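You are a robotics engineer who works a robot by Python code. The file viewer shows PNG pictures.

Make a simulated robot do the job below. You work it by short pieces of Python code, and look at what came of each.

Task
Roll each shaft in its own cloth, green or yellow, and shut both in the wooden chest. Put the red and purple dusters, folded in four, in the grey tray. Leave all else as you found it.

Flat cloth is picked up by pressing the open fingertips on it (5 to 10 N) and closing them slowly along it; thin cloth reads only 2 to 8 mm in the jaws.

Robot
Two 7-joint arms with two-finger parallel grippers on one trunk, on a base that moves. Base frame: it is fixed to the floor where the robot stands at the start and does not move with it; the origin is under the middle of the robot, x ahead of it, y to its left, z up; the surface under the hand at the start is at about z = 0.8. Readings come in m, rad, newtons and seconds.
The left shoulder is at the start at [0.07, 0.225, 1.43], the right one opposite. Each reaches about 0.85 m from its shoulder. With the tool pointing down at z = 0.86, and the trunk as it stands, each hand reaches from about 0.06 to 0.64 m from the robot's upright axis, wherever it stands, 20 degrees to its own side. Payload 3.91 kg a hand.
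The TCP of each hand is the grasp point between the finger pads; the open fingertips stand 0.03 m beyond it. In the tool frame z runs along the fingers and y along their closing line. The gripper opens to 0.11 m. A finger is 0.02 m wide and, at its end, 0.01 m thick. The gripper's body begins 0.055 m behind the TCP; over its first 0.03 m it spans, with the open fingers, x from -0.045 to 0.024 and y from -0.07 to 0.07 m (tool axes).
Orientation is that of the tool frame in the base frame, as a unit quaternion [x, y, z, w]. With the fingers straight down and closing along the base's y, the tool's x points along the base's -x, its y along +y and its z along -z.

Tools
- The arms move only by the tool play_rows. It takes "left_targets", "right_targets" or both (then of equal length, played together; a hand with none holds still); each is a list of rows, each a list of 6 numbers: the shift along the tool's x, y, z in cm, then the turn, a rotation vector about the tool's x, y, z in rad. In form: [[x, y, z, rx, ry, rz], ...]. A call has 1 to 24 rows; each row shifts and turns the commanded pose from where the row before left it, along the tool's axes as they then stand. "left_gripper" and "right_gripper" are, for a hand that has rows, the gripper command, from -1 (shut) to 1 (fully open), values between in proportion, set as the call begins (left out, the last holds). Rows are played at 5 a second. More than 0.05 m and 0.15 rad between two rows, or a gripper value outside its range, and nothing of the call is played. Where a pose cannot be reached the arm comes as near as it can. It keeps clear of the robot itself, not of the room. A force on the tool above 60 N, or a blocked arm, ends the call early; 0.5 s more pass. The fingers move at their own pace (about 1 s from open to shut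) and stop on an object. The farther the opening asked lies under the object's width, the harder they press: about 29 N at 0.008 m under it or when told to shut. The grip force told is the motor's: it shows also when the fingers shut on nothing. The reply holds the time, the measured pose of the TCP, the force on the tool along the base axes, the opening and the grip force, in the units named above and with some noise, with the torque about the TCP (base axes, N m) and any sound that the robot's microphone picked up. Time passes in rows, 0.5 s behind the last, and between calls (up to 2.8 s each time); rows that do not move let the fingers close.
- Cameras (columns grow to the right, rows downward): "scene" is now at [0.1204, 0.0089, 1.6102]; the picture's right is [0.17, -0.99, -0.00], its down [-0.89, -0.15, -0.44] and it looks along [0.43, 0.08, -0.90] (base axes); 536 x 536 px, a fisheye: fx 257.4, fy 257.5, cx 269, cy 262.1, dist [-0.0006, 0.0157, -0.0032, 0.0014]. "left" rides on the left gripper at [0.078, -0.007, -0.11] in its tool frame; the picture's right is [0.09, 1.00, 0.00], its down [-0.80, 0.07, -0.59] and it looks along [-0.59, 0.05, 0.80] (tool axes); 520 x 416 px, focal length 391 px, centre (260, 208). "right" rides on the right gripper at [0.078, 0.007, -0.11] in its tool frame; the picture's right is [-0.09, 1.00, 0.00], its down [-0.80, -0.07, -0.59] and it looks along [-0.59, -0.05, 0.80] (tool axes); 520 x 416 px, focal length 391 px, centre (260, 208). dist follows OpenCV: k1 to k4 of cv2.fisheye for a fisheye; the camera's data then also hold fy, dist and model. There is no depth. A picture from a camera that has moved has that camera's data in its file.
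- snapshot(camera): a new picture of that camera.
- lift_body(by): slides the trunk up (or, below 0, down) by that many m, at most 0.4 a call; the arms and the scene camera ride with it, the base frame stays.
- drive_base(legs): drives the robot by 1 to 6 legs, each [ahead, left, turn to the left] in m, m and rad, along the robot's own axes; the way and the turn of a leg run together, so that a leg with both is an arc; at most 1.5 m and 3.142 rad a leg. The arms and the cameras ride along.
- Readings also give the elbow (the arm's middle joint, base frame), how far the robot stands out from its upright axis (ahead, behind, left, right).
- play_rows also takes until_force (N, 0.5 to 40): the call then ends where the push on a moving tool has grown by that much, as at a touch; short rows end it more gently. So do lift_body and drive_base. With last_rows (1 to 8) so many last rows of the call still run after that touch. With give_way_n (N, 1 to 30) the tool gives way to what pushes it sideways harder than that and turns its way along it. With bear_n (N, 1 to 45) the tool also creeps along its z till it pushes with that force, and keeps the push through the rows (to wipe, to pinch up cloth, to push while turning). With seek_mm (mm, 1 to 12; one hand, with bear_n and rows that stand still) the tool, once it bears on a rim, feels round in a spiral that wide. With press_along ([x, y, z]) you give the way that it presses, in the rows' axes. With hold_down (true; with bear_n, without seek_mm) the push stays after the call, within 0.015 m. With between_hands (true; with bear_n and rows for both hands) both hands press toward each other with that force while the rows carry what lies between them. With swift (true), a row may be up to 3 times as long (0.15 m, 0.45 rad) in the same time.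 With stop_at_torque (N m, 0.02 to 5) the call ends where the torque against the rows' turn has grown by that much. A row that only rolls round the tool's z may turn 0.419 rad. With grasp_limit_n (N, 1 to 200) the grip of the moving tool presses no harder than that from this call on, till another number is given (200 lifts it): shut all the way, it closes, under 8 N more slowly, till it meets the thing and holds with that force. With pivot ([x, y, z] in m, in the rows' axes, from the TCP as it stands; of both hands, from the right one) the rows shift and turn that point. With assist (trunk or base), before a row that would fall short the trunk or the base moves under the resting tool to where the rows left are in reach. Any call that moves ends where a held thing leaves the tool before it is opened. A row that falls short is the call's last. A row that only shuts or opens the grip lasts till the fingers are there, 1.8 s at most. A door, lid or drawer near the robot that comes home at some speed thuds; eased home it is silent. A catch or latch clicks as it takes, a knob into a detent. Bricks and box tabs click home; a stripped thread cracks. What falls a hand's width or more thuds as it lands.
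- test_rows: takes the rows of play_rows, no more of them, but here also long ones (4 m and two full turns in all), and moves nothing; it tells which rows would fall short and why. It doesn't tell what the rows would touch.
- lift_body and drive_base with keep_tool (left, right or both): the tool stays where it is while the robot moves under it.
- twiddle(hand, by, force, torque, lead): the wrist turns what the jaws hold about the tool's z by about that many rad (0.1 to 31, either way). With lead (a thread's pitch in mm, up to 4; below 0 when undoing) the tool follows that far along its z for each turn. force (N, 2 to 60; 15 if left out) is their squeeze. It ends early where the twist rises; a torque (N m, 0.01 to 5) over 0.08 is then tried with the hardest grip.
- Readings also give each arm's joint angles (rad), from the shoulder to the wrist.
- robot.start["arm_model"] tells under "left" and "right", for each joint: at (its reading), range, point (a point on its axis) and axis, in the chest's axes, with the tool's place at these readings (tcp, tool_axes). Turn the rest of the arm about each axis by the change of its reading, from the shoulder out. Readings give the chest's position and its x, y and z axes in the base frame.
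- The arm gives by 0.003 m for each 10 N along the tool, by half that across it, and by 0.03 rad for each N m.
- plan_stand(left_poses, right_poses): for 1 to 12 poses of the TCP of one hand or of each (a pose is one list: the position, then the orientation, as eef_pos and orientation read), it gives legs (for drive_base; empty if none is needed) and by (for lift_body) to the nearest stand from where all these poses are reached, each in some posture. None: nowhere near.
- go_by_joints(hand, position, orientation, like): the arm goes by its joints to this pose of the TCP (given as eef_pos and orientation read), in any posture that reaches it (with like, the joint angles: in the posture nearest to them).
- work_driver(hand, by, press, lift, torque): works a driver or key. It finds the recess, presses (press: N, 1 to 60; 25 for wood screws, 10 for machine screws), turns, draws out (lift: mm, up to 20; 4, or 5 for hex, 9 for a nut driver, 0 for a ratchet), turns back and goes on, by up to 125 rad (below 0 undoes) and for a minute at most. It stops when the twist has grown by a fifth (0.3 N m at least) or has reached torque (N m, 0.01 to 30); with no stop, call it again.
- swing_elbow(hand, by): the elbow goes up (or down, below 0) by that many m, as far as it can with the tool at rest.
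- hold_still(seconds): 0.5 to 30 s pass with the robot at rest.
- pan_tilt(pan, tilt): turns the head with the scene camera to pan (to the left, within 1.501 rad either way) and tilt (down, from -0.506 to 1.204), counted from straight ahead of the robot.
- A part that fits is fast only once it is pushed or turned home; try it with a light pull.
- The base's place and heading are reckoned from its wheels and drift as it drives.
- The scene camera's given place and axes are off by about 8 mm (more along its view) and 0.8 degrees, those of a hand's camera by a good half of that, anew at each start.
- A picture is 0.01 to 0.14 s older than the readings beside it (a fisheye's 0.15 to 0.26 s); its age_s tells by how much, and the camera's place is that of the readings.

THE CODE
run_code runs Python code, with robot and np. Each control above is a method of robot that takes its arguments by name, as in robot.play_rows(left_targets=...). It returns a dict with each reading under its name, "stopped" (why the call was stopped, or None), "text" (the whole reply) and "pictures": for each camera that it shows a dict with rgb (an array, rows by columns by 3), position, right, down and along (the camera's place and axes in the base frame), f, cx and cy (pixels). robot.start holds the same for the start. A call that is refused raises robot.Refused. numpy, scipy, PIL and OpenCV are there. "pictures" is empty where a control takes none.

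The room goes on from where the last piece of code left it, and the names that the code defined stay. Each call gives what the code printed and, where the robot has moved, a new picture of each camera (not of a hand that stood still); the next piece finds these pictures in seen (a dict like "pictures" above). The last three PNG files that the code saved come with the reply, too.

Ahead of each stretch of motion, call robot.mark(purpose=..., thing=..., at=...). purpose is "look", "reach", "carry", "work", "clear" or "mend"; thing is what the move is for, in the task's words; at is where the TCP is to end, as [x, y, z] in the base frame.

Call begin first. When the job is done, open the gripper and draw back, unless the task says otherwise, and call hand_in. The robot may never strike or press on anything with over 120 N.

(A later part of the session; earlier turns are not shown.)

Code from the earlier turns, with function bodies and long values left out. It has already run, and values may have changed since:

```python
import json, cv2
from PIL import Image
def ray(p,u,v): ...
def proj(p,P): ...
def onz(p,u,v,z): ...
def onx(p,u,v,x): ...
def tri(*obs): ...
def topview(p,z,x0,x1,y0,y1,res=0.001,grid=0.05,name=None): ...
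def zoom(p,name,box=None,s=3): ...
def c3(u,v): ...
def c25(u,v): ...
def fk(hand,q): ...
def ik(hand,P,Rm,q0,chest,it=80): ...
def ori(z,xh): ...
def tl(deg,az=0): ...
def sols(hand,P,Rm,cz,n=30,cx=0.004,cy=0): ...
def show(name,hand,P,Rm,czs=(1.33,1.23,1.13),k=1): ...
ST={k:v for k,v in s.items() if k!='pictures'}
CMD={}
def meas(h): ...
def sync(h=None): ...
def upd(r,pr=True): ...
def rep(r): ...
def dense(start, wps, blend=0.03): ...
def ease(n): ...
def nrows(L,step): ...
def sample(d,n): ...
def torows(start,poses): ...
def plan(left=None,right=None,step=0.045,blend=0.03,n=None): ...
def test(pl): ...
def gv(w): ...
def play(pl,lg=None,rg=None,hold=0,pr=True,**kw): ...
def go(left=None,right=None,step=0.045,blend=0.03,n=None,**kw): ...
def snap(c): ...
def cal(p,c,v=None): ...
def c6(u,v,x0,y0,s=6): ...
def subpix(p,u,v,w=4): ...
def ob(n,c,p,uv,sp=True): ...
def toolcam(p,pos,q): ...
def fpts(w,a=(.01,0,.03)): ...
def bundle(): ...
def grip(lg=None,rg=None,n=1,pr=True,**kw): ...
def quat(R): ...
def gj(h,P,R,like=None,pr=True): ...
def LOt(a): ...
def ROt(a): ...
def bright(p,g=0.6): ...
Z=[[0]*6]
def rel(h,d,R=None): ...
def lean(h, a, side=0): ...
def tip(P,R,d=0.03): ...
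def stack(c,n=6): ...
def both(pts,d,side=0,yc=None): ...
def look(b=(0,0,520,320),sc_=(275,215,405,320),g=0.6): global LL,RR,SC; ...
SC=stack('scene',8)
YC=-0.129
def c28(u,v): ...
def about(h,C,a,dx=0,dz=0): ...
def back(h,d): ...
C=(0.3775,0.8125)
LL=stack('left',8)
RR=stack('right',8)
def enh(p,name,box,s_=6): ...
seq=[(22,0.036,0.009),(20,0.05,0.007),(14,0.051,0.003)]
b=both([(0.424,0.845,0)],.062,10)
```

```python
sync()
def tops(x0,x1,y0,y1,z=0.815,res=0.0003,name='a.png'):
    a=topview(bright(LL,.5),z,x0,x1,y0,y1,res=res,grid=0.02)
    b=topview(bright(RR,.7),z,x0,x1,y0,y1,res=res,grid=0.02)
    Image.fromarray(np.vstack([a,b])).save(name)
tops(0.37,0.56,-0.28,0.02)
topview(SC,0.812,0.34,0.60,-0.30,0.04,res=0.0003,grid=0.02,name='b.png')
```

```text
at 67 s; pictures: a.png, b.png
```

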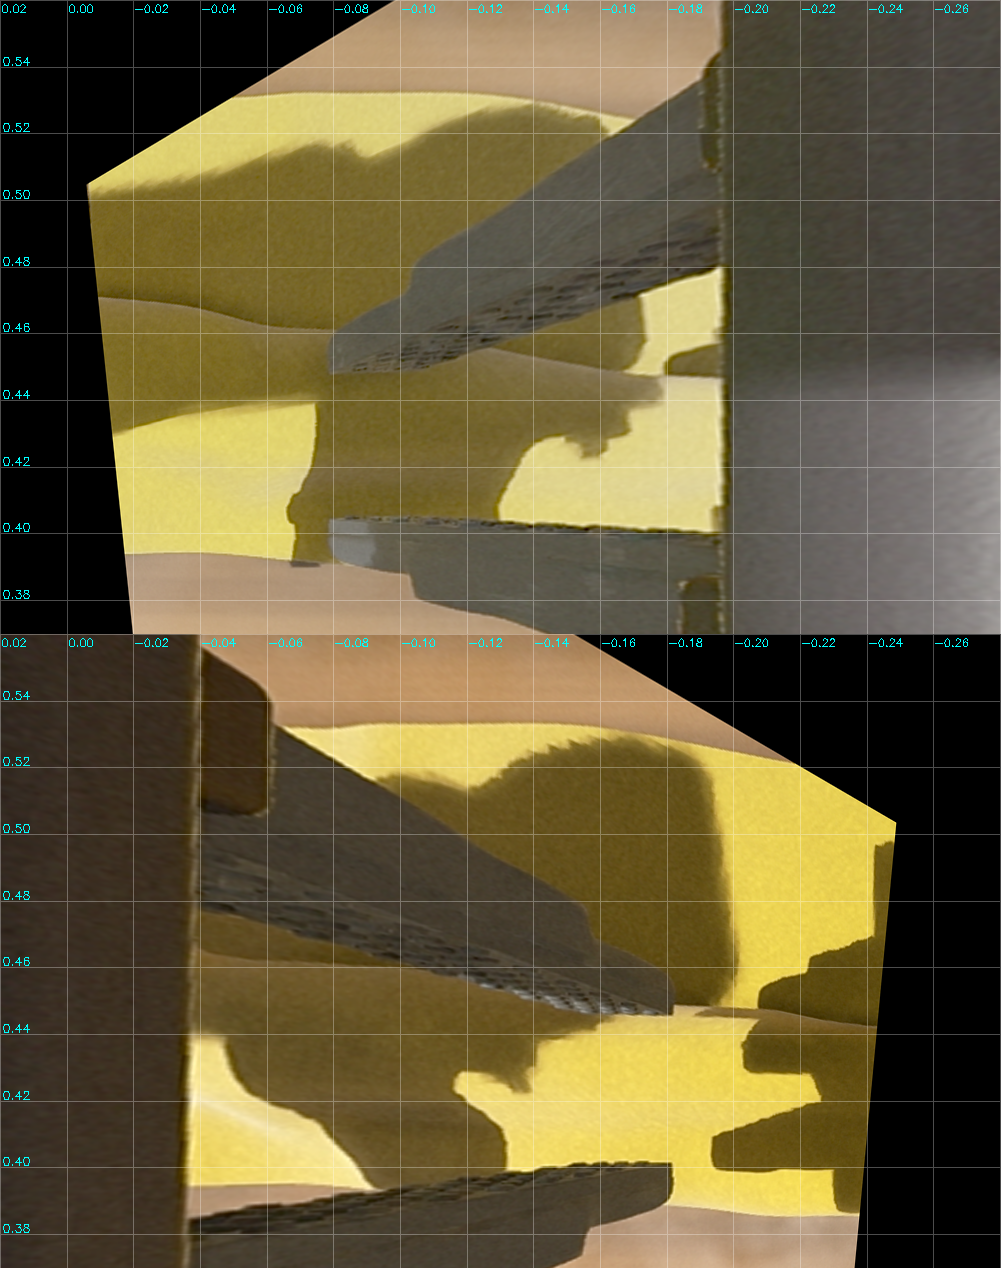

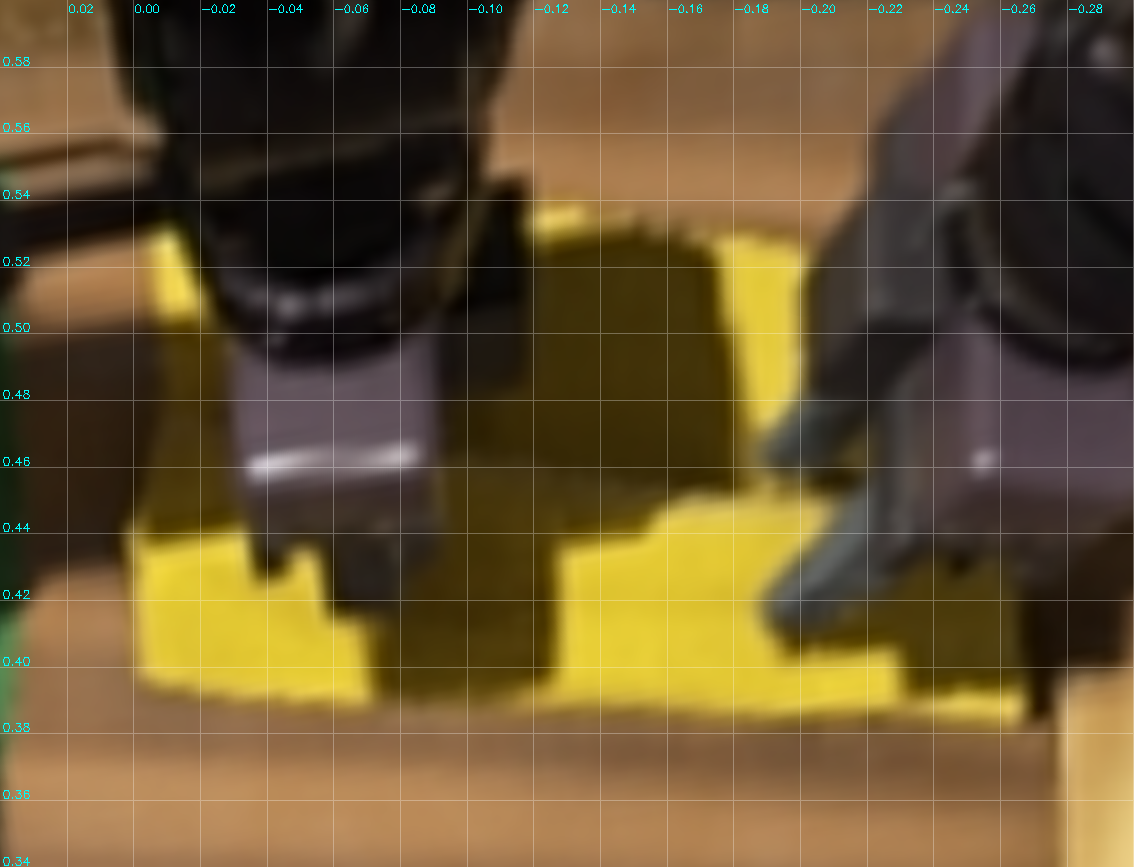

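```python
def pair(xl,xr,z,a=0,d=.062,side=10):
    return dict(left=[tip([xl,YC+d,z],lean('left',a,side))],right=[tip([xr,YC-d,z],lean('right',a,side))])
def cat(*ds): return {h:sum([d[h] for d in ds],[]) for h in ds[0]}
robot.mark(purpose='work',thing='brass shaft in the yellow cloth',at=[0.48,YC-.067,0.856])
r=go(**pair(.423,.420,.843),n=2,lg=0.012,rg=0.012,pr=False)
r=go(**pair(.423,.420,.830),n=3,pr=False)
r=upd(robot.play_rows(left_targets=Z*3,right_targets=Z*3,bear_n=6));sync()
look(sc_=None)
```

```text
t 70.3 stopped None chest [0.0049, -0.0015, 1.2812]
  left [ 0.4234 -0.0633  0.8549] z [ 0.001 -0.17  -0.985] x [ 0.    0.99 -0.17] F [0.2, 0.5, 4.5] w 0.0119 g 0.0 err mm [ 0.4 -1.5 -4.6] q [ 1.49  0.08 -2.03  1.49 -0.93 -0.02  1.41]
  right [ 0.4194 -0.1955  0.857 ] z [ 0.     0.175 -0.985] x [-0.   -0.98 -0.17] F [2.3, -1.0, 2.5] w 0.012 g 0.0 err mm [-0.6  0.7 -2.5] q [ 1.55  0.87 -2.12  1.85 -0.89 -0.06  0.93]
  >> left joints allow a turn about the tool's z of: [4.712, -1.92] | right joints allow a turn about the tool's z of: [2.094, -4.014]
at 70 s; pictures: scene, right, left, a.png, b.png
```

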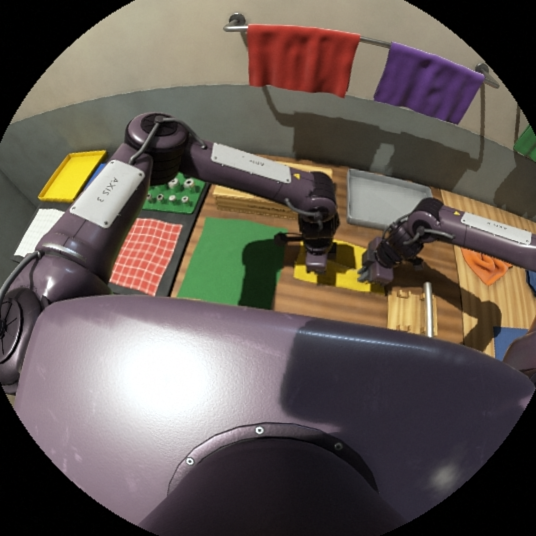

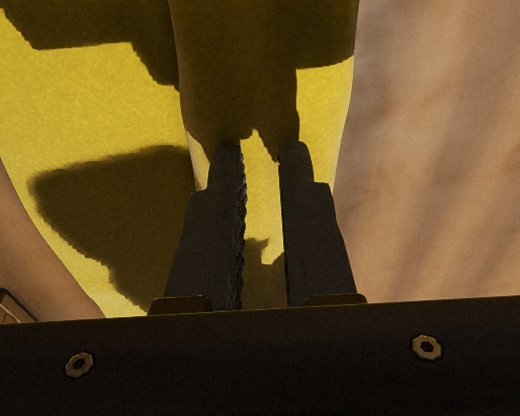

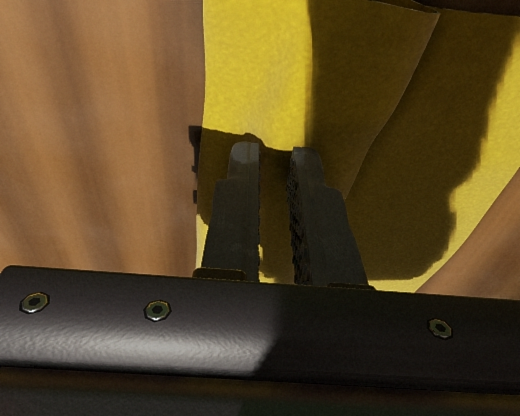

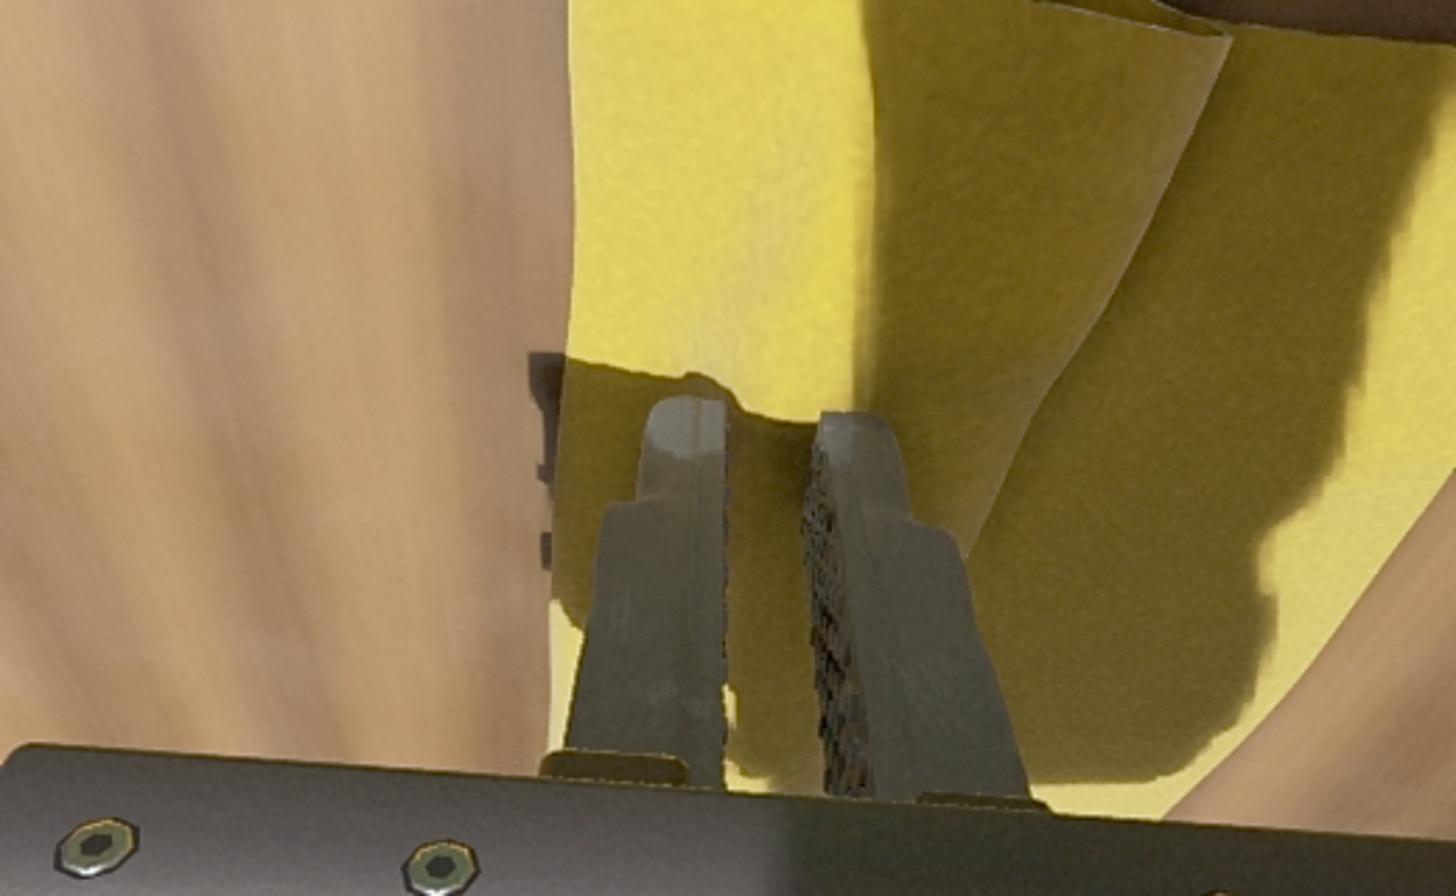

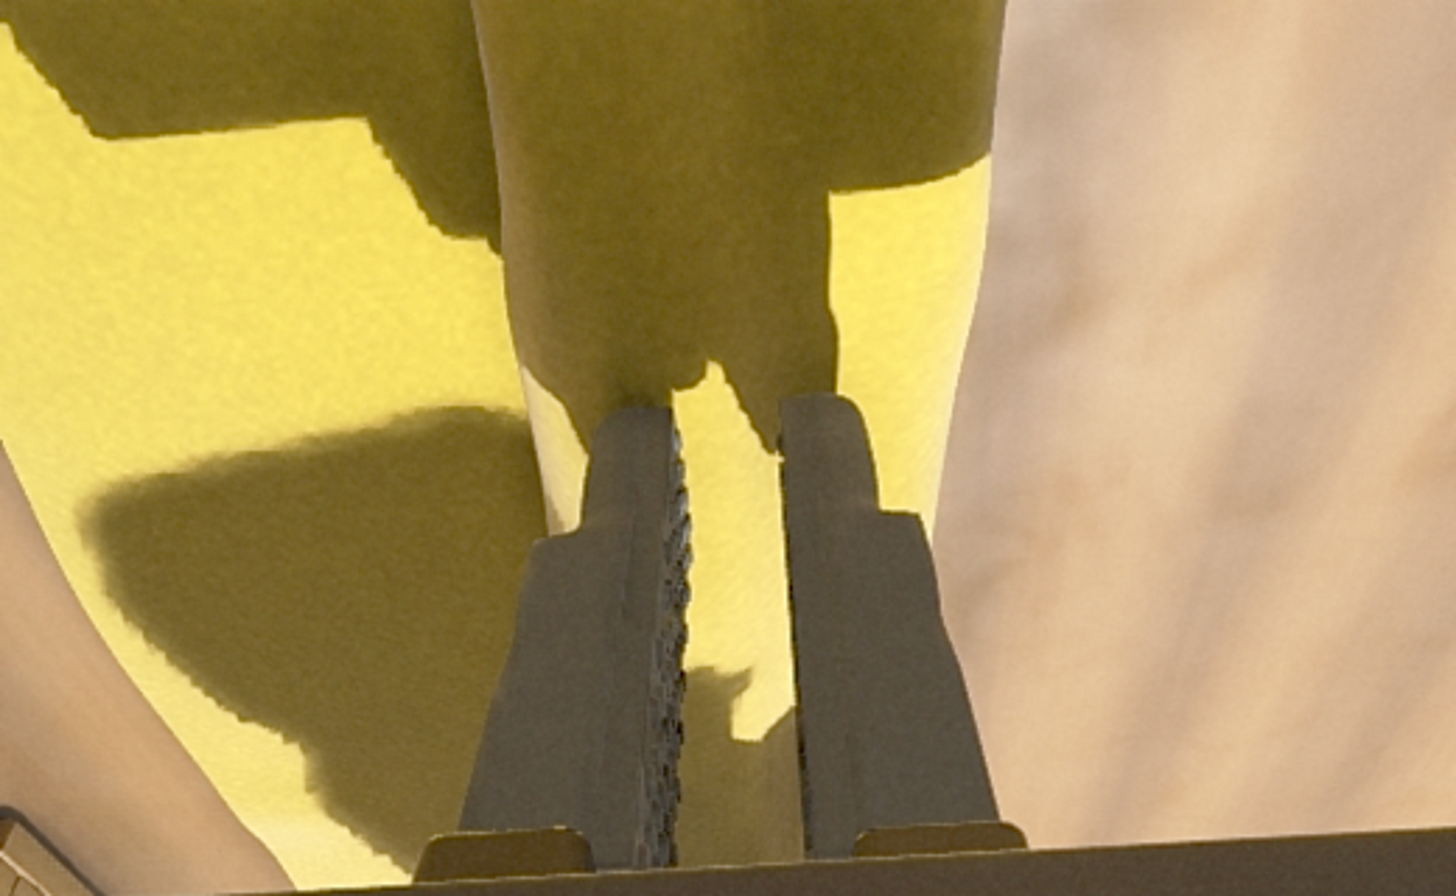

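```python
def stroke(dl,dr,n,f=6,hold=0):
    pl={h:[(CMD[h][0]+np.array([d*(i+1)/n,0,0]),CMD[h][1]) for i in range(n)] for h,d in(('left',dl),('right',dr))}
    return play(pl,bear_n=f,hold=hold)
r=stroke(.034,.036,7)
look(sc_=None)
```

```text
t 72.2 stopped None chest [0.0043, -0.0015, 1.2812]
  left [ 0.4578 -0.0644  0.8554] z [-0.003 -0.172 -0.985] x [ 0.    0.99 -0.17] F [-0.9, -1.4, 8.1] w 0.0121 g 0.2 err mm [ 0.4 -1.1  0.5] q [ 1.49  0.05 -2.03  1.36 -0.93  0.05  1.33]
  right [ 0.4566 -0.1958  0.8555] z [ 0.     0.175 -0.985] x [-0.   -0.98 -0.17] F [0.3, -0.7, 3.4] w 0.0119 g 0.0 err mm [ 1.2 -0.3 -1.5] q [ 1.54  0.79 -2.09  1.7  -0.9   0.02  0.89]
  >> left joints allow a turn about the tool's z of: [4.712, -2.094] | right joints allow a turn about the tool's z of: [2.269, -4.014]
at 72 s; pictures: scene, right, left, a.png, b.png
```

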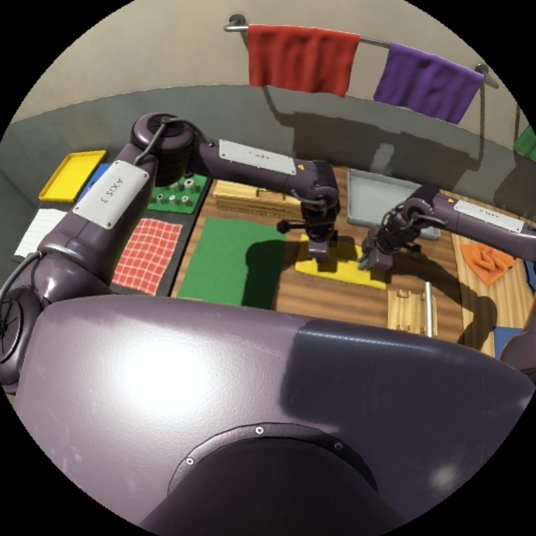

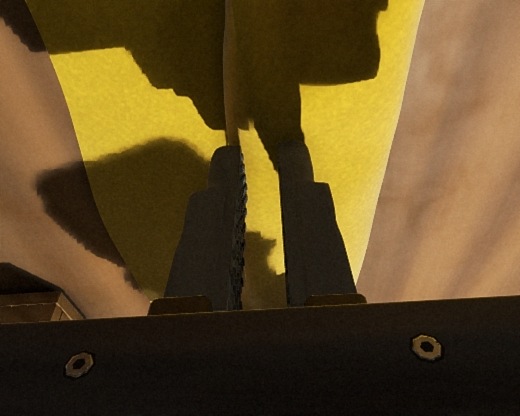

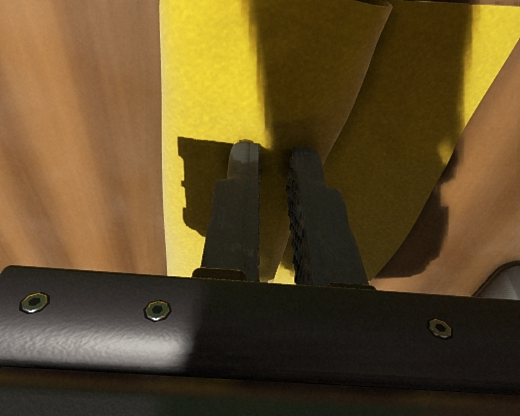

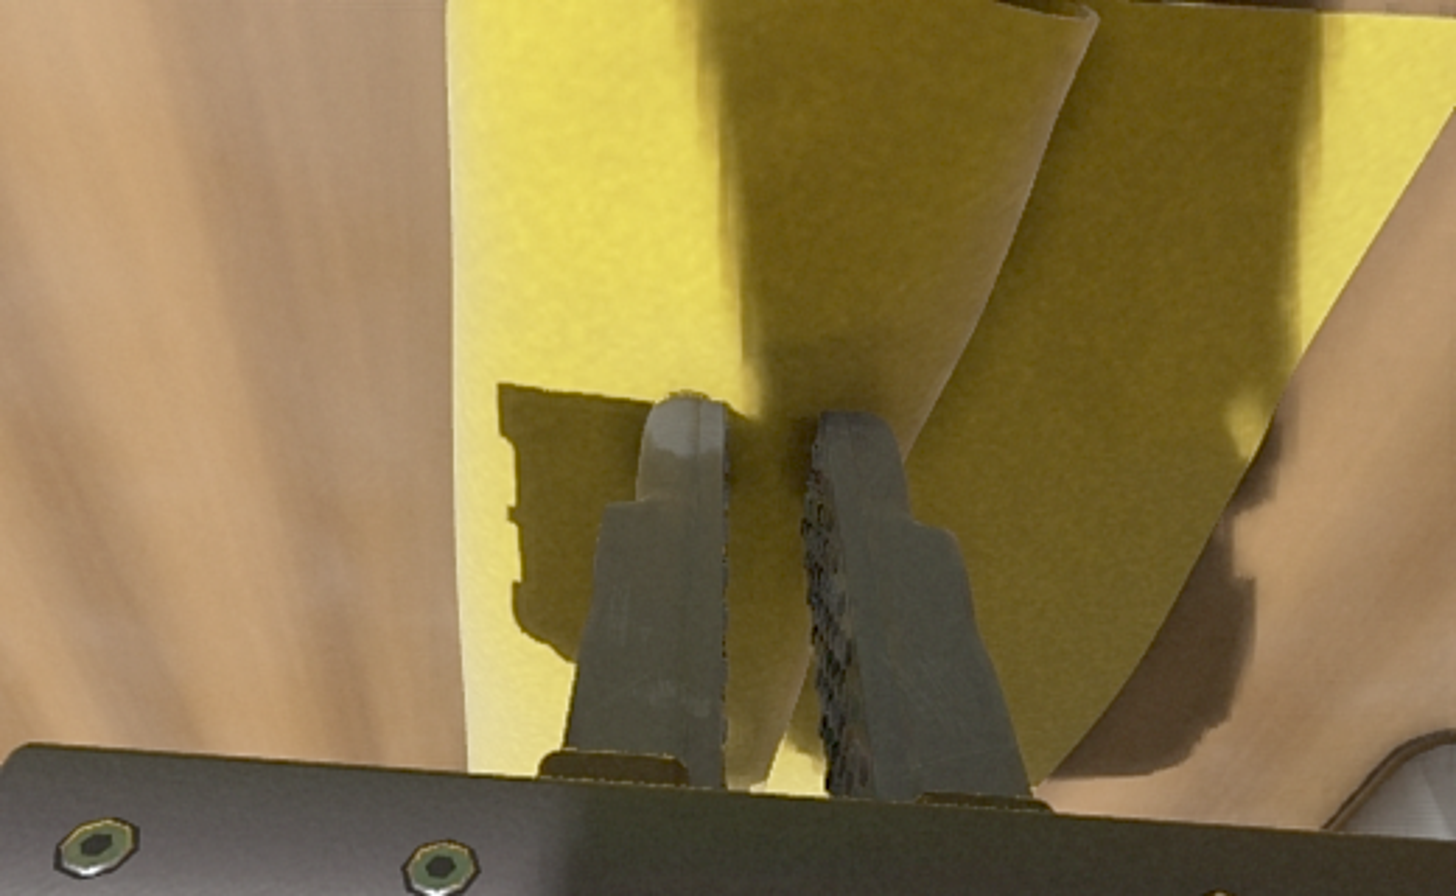

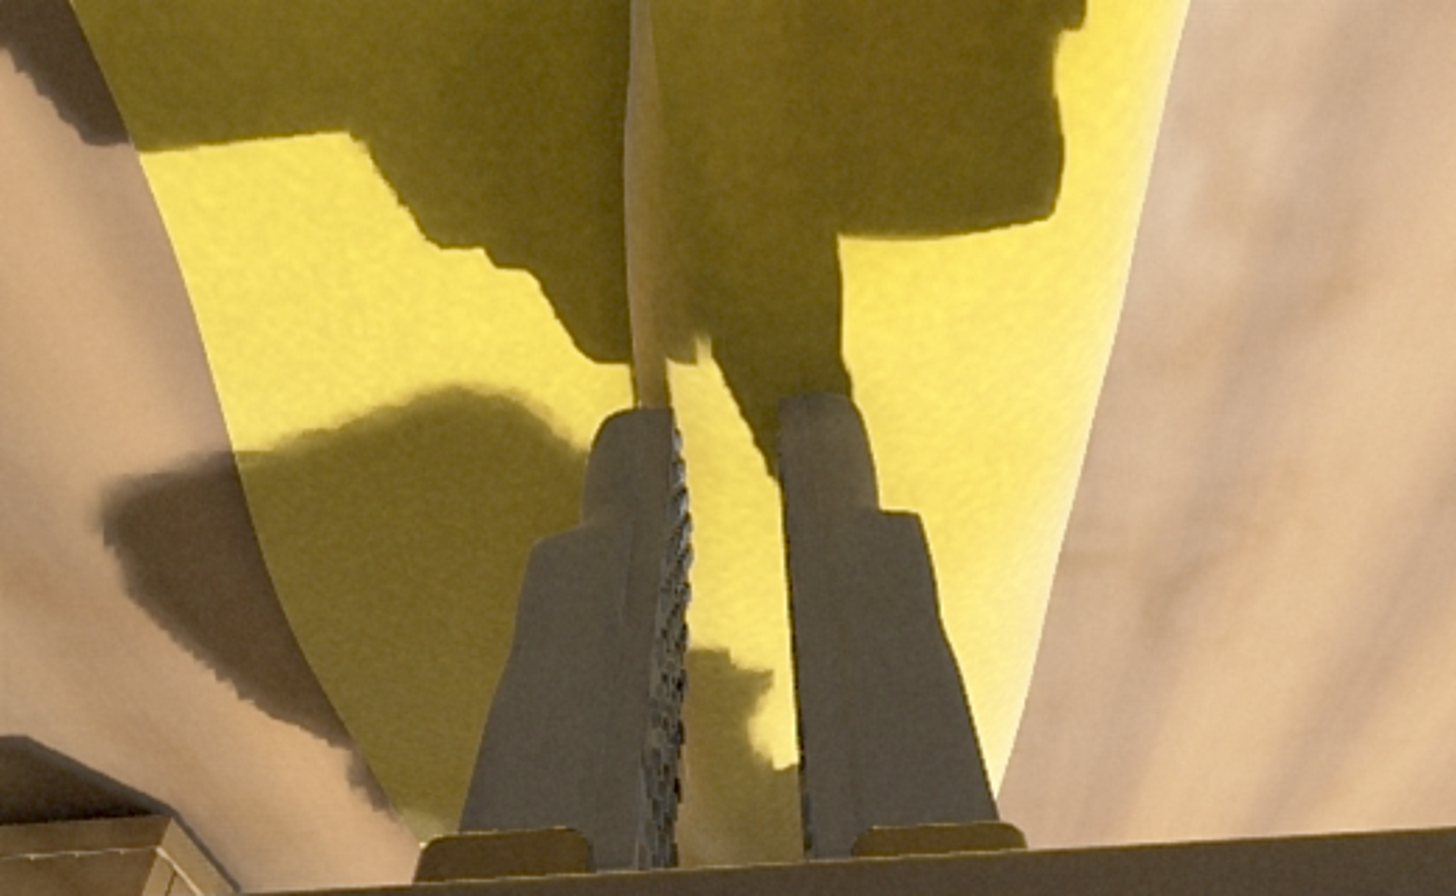

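```python
r=stroke(.022,.024,5)
r=go(**cat(pair(.480,.481,.838),pair(.455,.450,.842)),step=0.02,blend=0.006)
sync()
look(sc_=(275,205,405,310))
tops(0.39,0.56,-0.28,0.02,name='b.png')
```

```text
t 73.8 stopped None chest [0.0056, -0.0017, 1.2811]
  left [ 0.4801 -0.0643  0.855 ] z [-0.003 -0.172 -0.985] x [ 0.    0.99 -0.17] F [-0.4, -0.9, 3.9] w 0.0119 g 0.0 err mm [ 0.3  0.1 -0.4] q [ 1.48  0.03 -2.04  1.27 -0.93  0.1   1.28]
  right [ 0.4795 -0.1951  0.8523] z [-0.001  0.176 -0.984] x [-0.   -0.98 -0.18] F [-0.6, -0.4, 0.4] w 0.012 g 0.0 err mm [-1.1  0.7 -3.2] q [ 1.53  0.74 -2.08  1.61 -0.9   0.06  0.86]
  >> left joints allow a turn about the tool's z of: [4.712, -2.269] | right joints allow a turn about the tool's z of: [2.269, -4.014]
t 75.0 stopped None chest [0.0056, -0.0017, 1.2811]
  left [ 0.4545 -0.0605  0.8686] z [-0.001 -0.178 -0.984] x [ 0.01  0.98 -0.18] F [2.2, 1.4, -1.7] w 0.0119 g 0.0 err mm [-0.5  1.3 -2.9] q [ 1.5   0.09 -2.    1.42 -0.96  0.04  1.34]
  right [ 0.45   -0.1968  0.8722] z [ 0.     0.175 -0.985] x [-0.   -0.98 -0.17] F [-1.6, 0.5, 2.4] w 0.012 g 0.0 err mm [ 0.  -0.6  0.7] q [ 1.56  0.84 -2.06  1.77 -0.94  0.01  0.9 ]
  >> left joints allow a turn about the tool's z of: [4.712, -1.92] | right joints allow a turn about the tool's z of: [2.269, -4.014]
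at 75 s; pictures: scene, right, left, a.png, c.png, b.png
```

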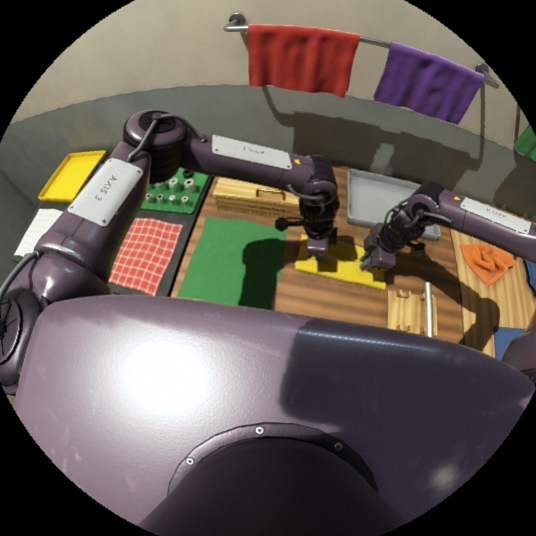

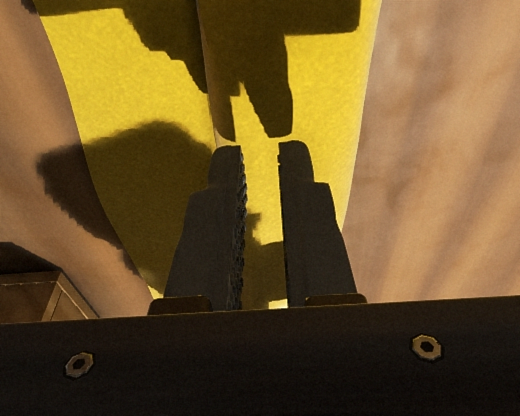

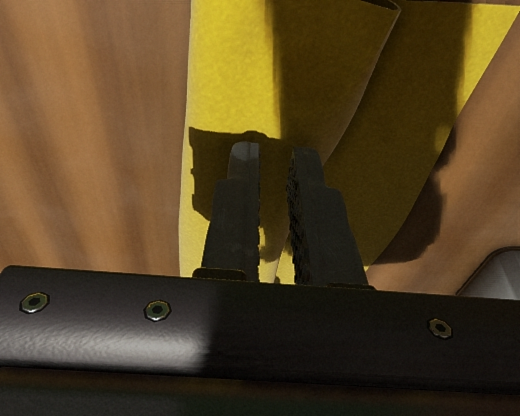

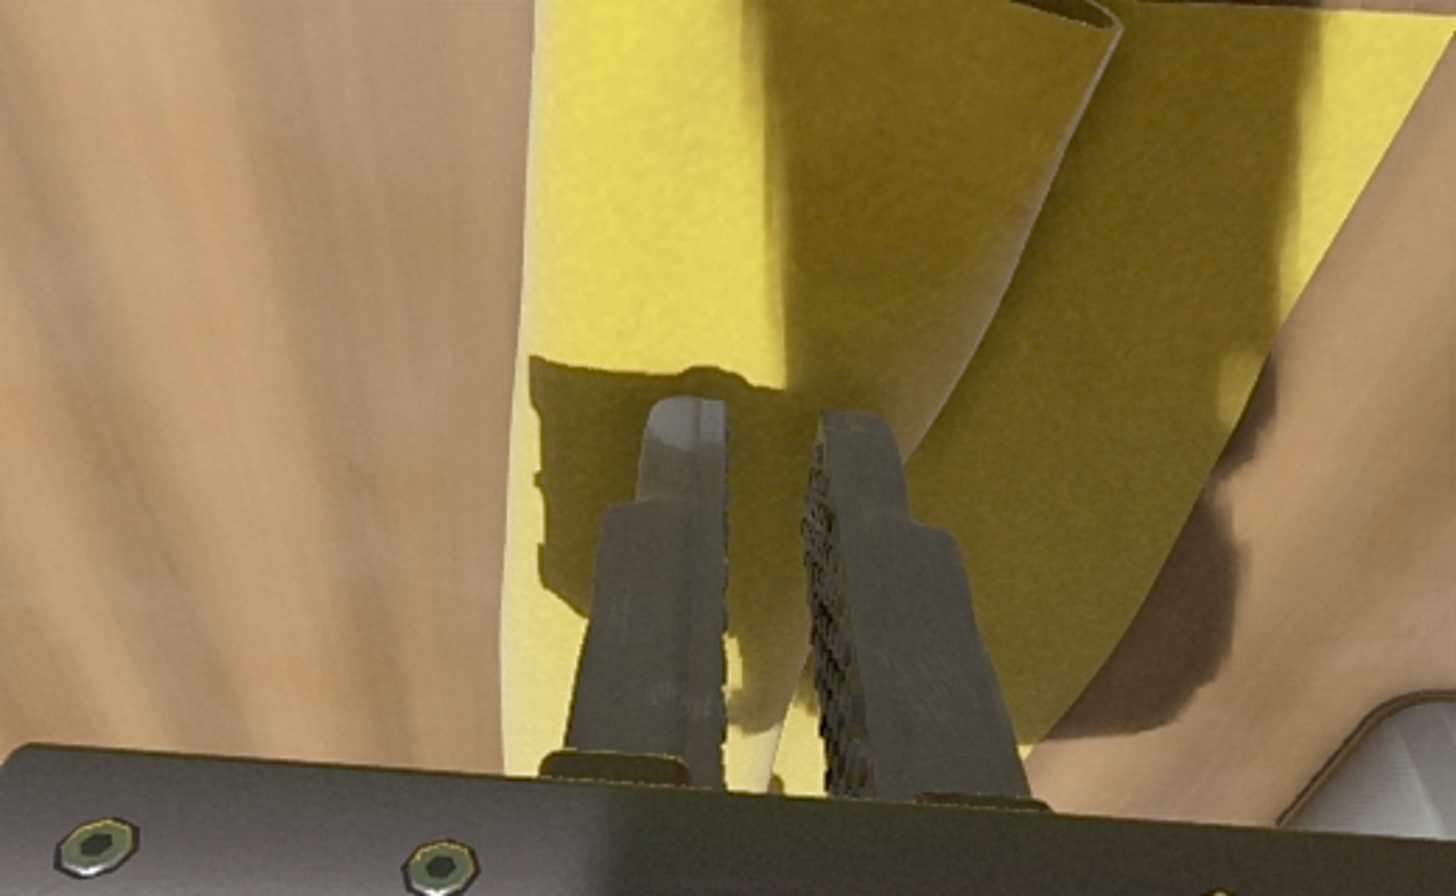

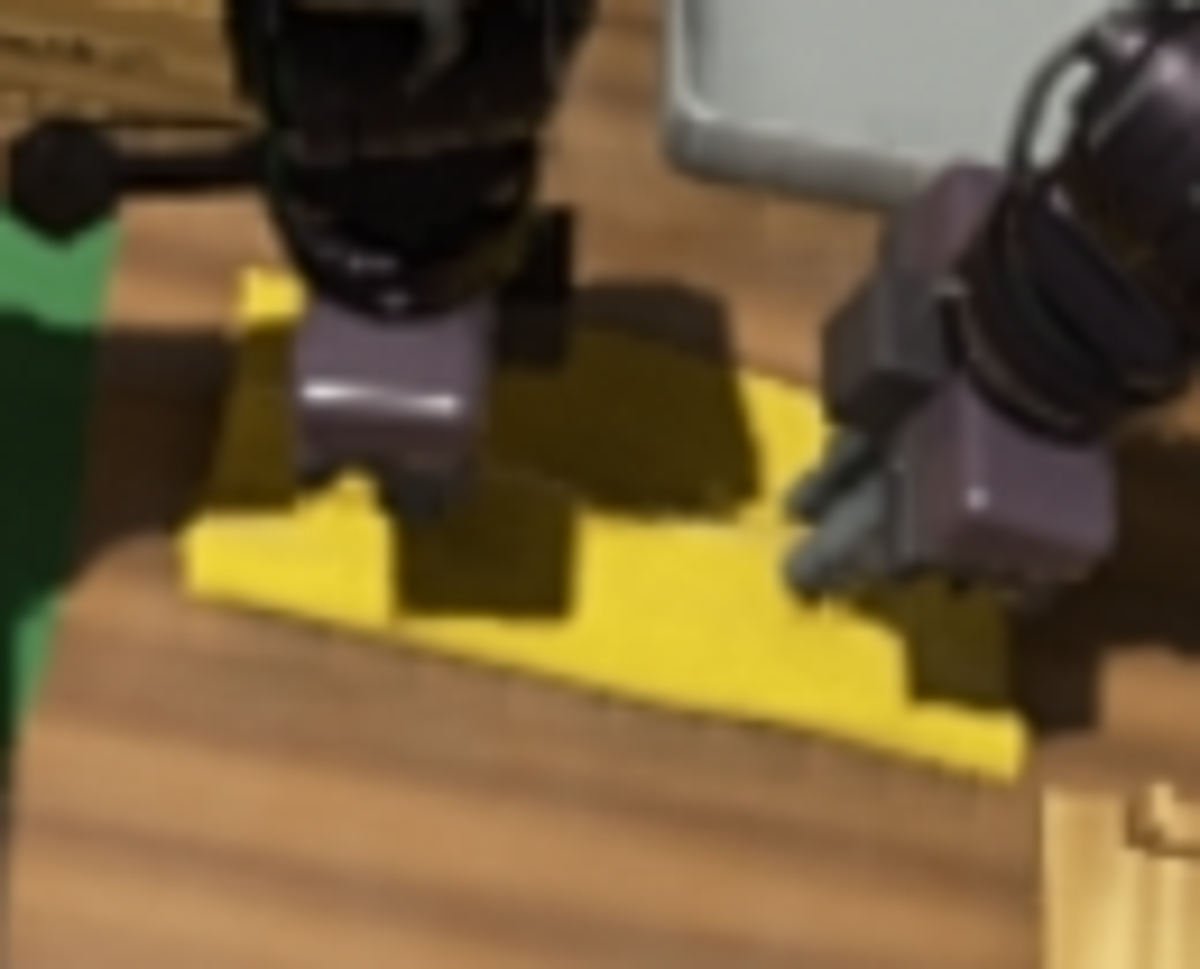

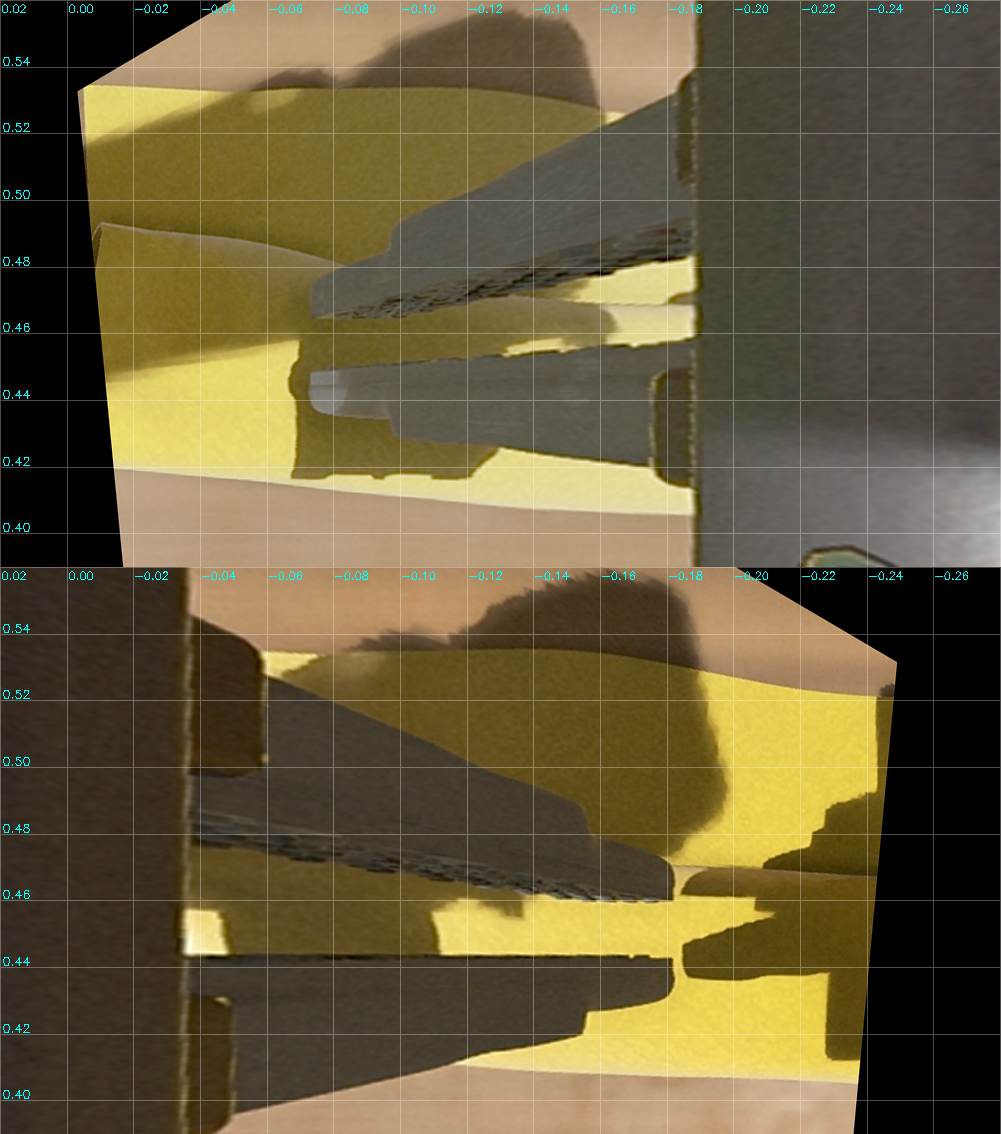

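```python
robot.mark(purpose='mend',thing='brass shaft in the yellow cloth',at=[0.46,YC-.067,0.837])
r=go(**pair(.461,.457,.838),n=2,lg=0.04,rg=0.04,pr=False)
r=go(**pair(.461,.457,.8072),n=5,until_force=9)
look(sc_=None)
```

```text
t 77.7 stopped None chest [0.0052, -0.0015, 1.2813]
  left [ 0.4611 -0.0619  0.8387] z [ 0.    -0.177 -0.984] x [-0.    0.98 -0.18] F [0.1, -0.4, 5.4] w 0.0397 g 0.0 err mm [ 0.1 -0.1  2. ] q [ 1.44  0.05 -2.03  1.32 -0.92  0.03  1.3 ]
  right [ 0.4574 -0.1957  0.8375] z [ 0.     0.169 -0.986] x [-0.   -0.99 -0.17] F [-0.4, -0.2, 2.5] w 0.0399 g 0.0 err mm [0.4 0.5 0.8] q [ 1.48  0.78 -2.07  1.66 -0.88 -0.    0.87]
  >> left joints allow a turn about the tool's z of: [4.712, -2.269] | right joints allow a turn about the tool's z of: [2.269, -4.014]
at 78 s; pictures: scene, right, left, a.png, b.png
```

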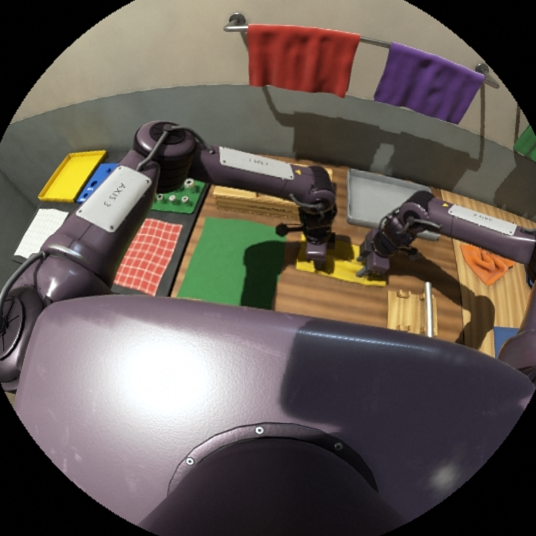

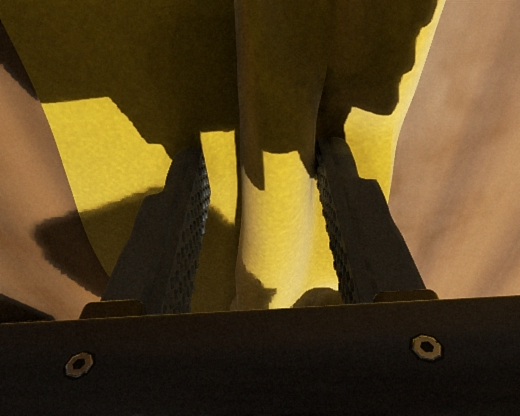

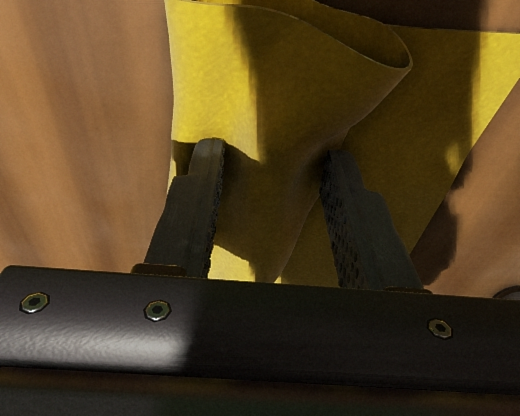

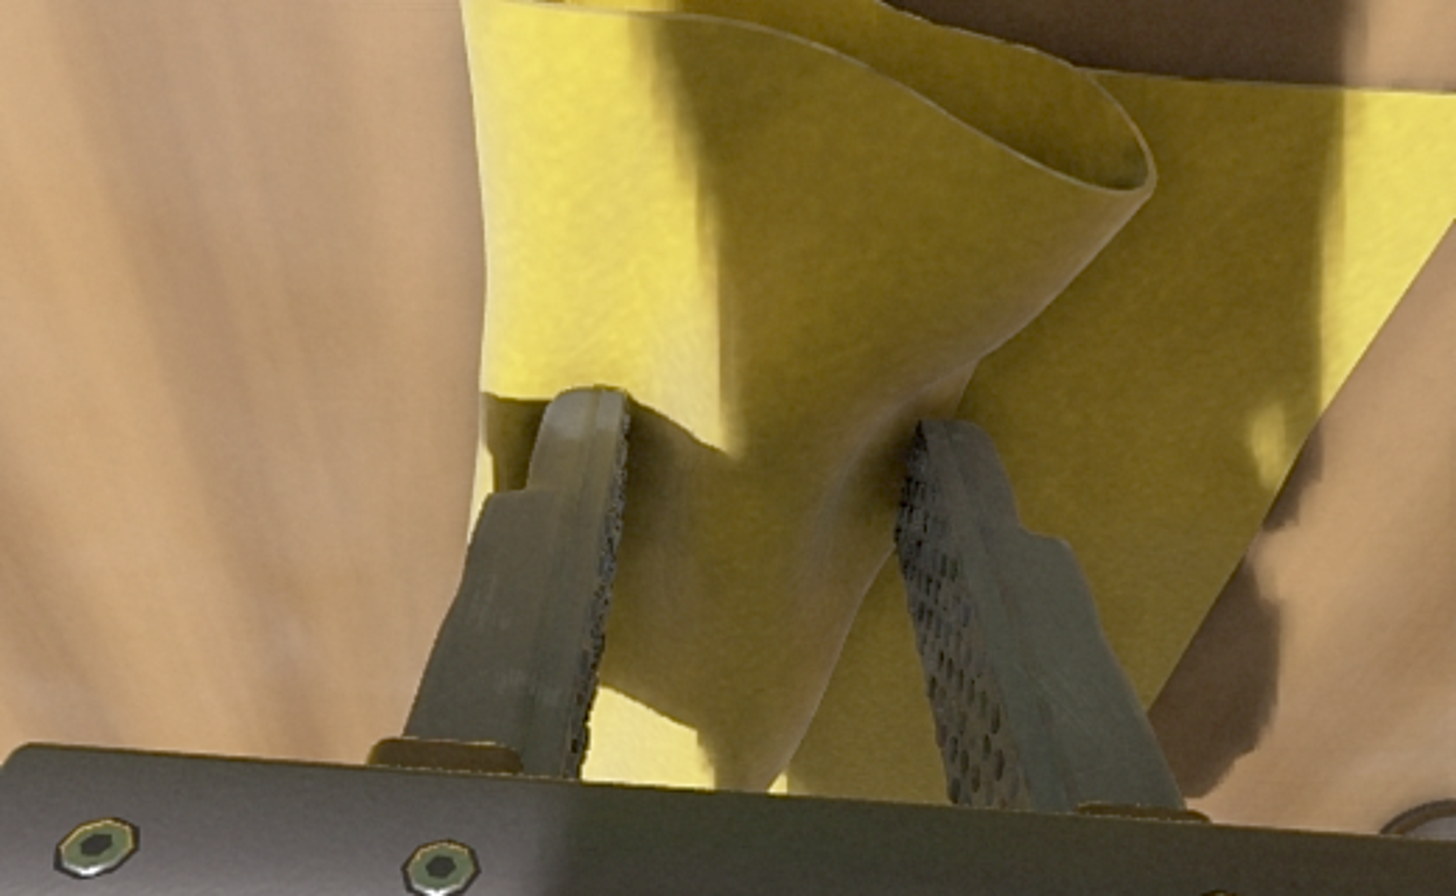

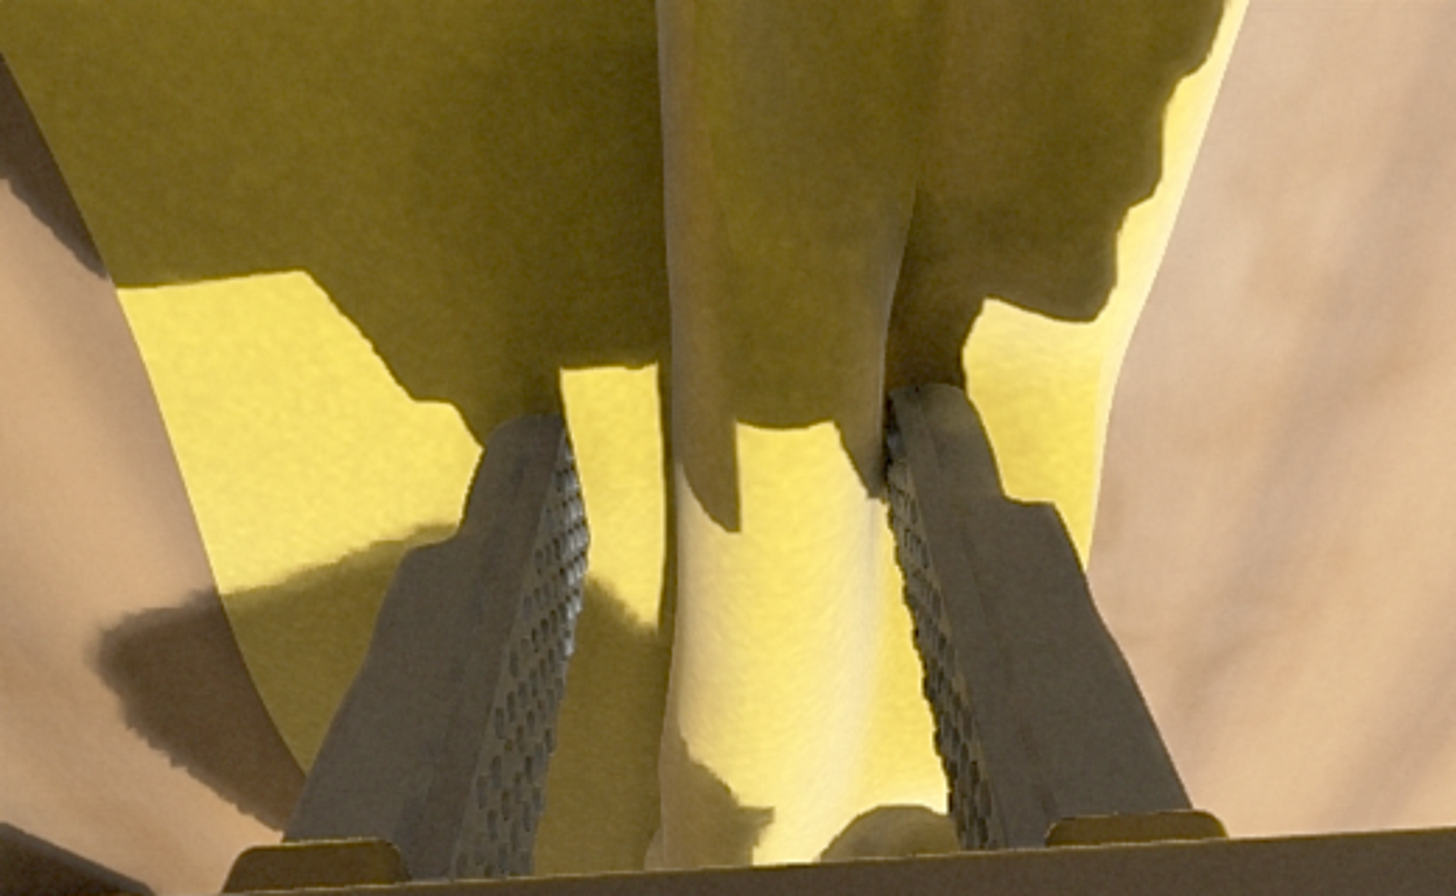

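```python
r=go(left=[rel('left',[-.003,0,0.0005])],right=[rel('right',[-.004,0,0.0005])],n=3,hold=3,lg=0,rg=0,grasp_limit_n=25)
if min(ST['left_grip_width'],ST['right_grip_width'])>0.018:
    r=go(**cat(pair(.455,.452,.84),pair(.425,.425,.885,-10)),step=0.025,blend=0.015)
look(sc_=(275,205,425,320))
```

```text
t 82.7 stopped None chest [0.005, -0.0014, 1.2811]
  left [ 0.4572 -0.062   0.8393] z [ 0.001 -0.173 -0.985] x [ 0.01  0.98 -0.17] F [-1.8, 0.2, 5.1] w 0.0251 g 23.0 err mm [-0.8 -0.2  2.1] q [ 1.44  0.06 -2.03  1.33 -0.92  0.02  1.3 ]
  right [ 0.4546 -0.1962  0.8372] z [ 0.008  0.17  -0.985] x [-0.01 -0.99 -0.17] F [2.6, -1.4, 1.6] w 0.0239 g 22.8 err mm [ 1.6  0.  -0. ] q [ 1.5   0.78 -2.1   1.68 -0.86 -0.01  0.88]
  >> left joints allow a turn about the tool's z of: [4.712, -2.269] | right joints allow a turn about the tool's z of: [2.269, -4.014]
t 84.5 stopped None chest [0.0061, -0.0017, 1.281]
  left [ 0.4199 -0.062   0.9136] z [ 0.17  -0.173 -0.97 ] x [ 0.03  0.98 -0.17] F [-0.4, 0.2, -5.0] w 0.0248 g 21.7 err mm [ 0.  -0.2 -0.5] q [ 1.6   0.14 -1.96  1.73 -1.01 -0.21  1.53]
  right [ 0.4211 -0.1961  0.9128] z [ 0.166  0.172 -0.971] x [ 0.03 -0.99 -0.17] F [-0.3, 0.1, -1.6] w 0.0238 g 22.2 err mm [ 1.2  0.1 -1.3] q [ 1.64  1.02 -2.05  2.07 -0.93 -0.22  0.94]
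  >> left joints allow a turn about the tool's z of: [3.491, -1.745] | right joints allow a turn about the tool's z of: [2.094, -4.014]
at 85 s; pictures: scene, right, left, a.png, b.png, c.png
```

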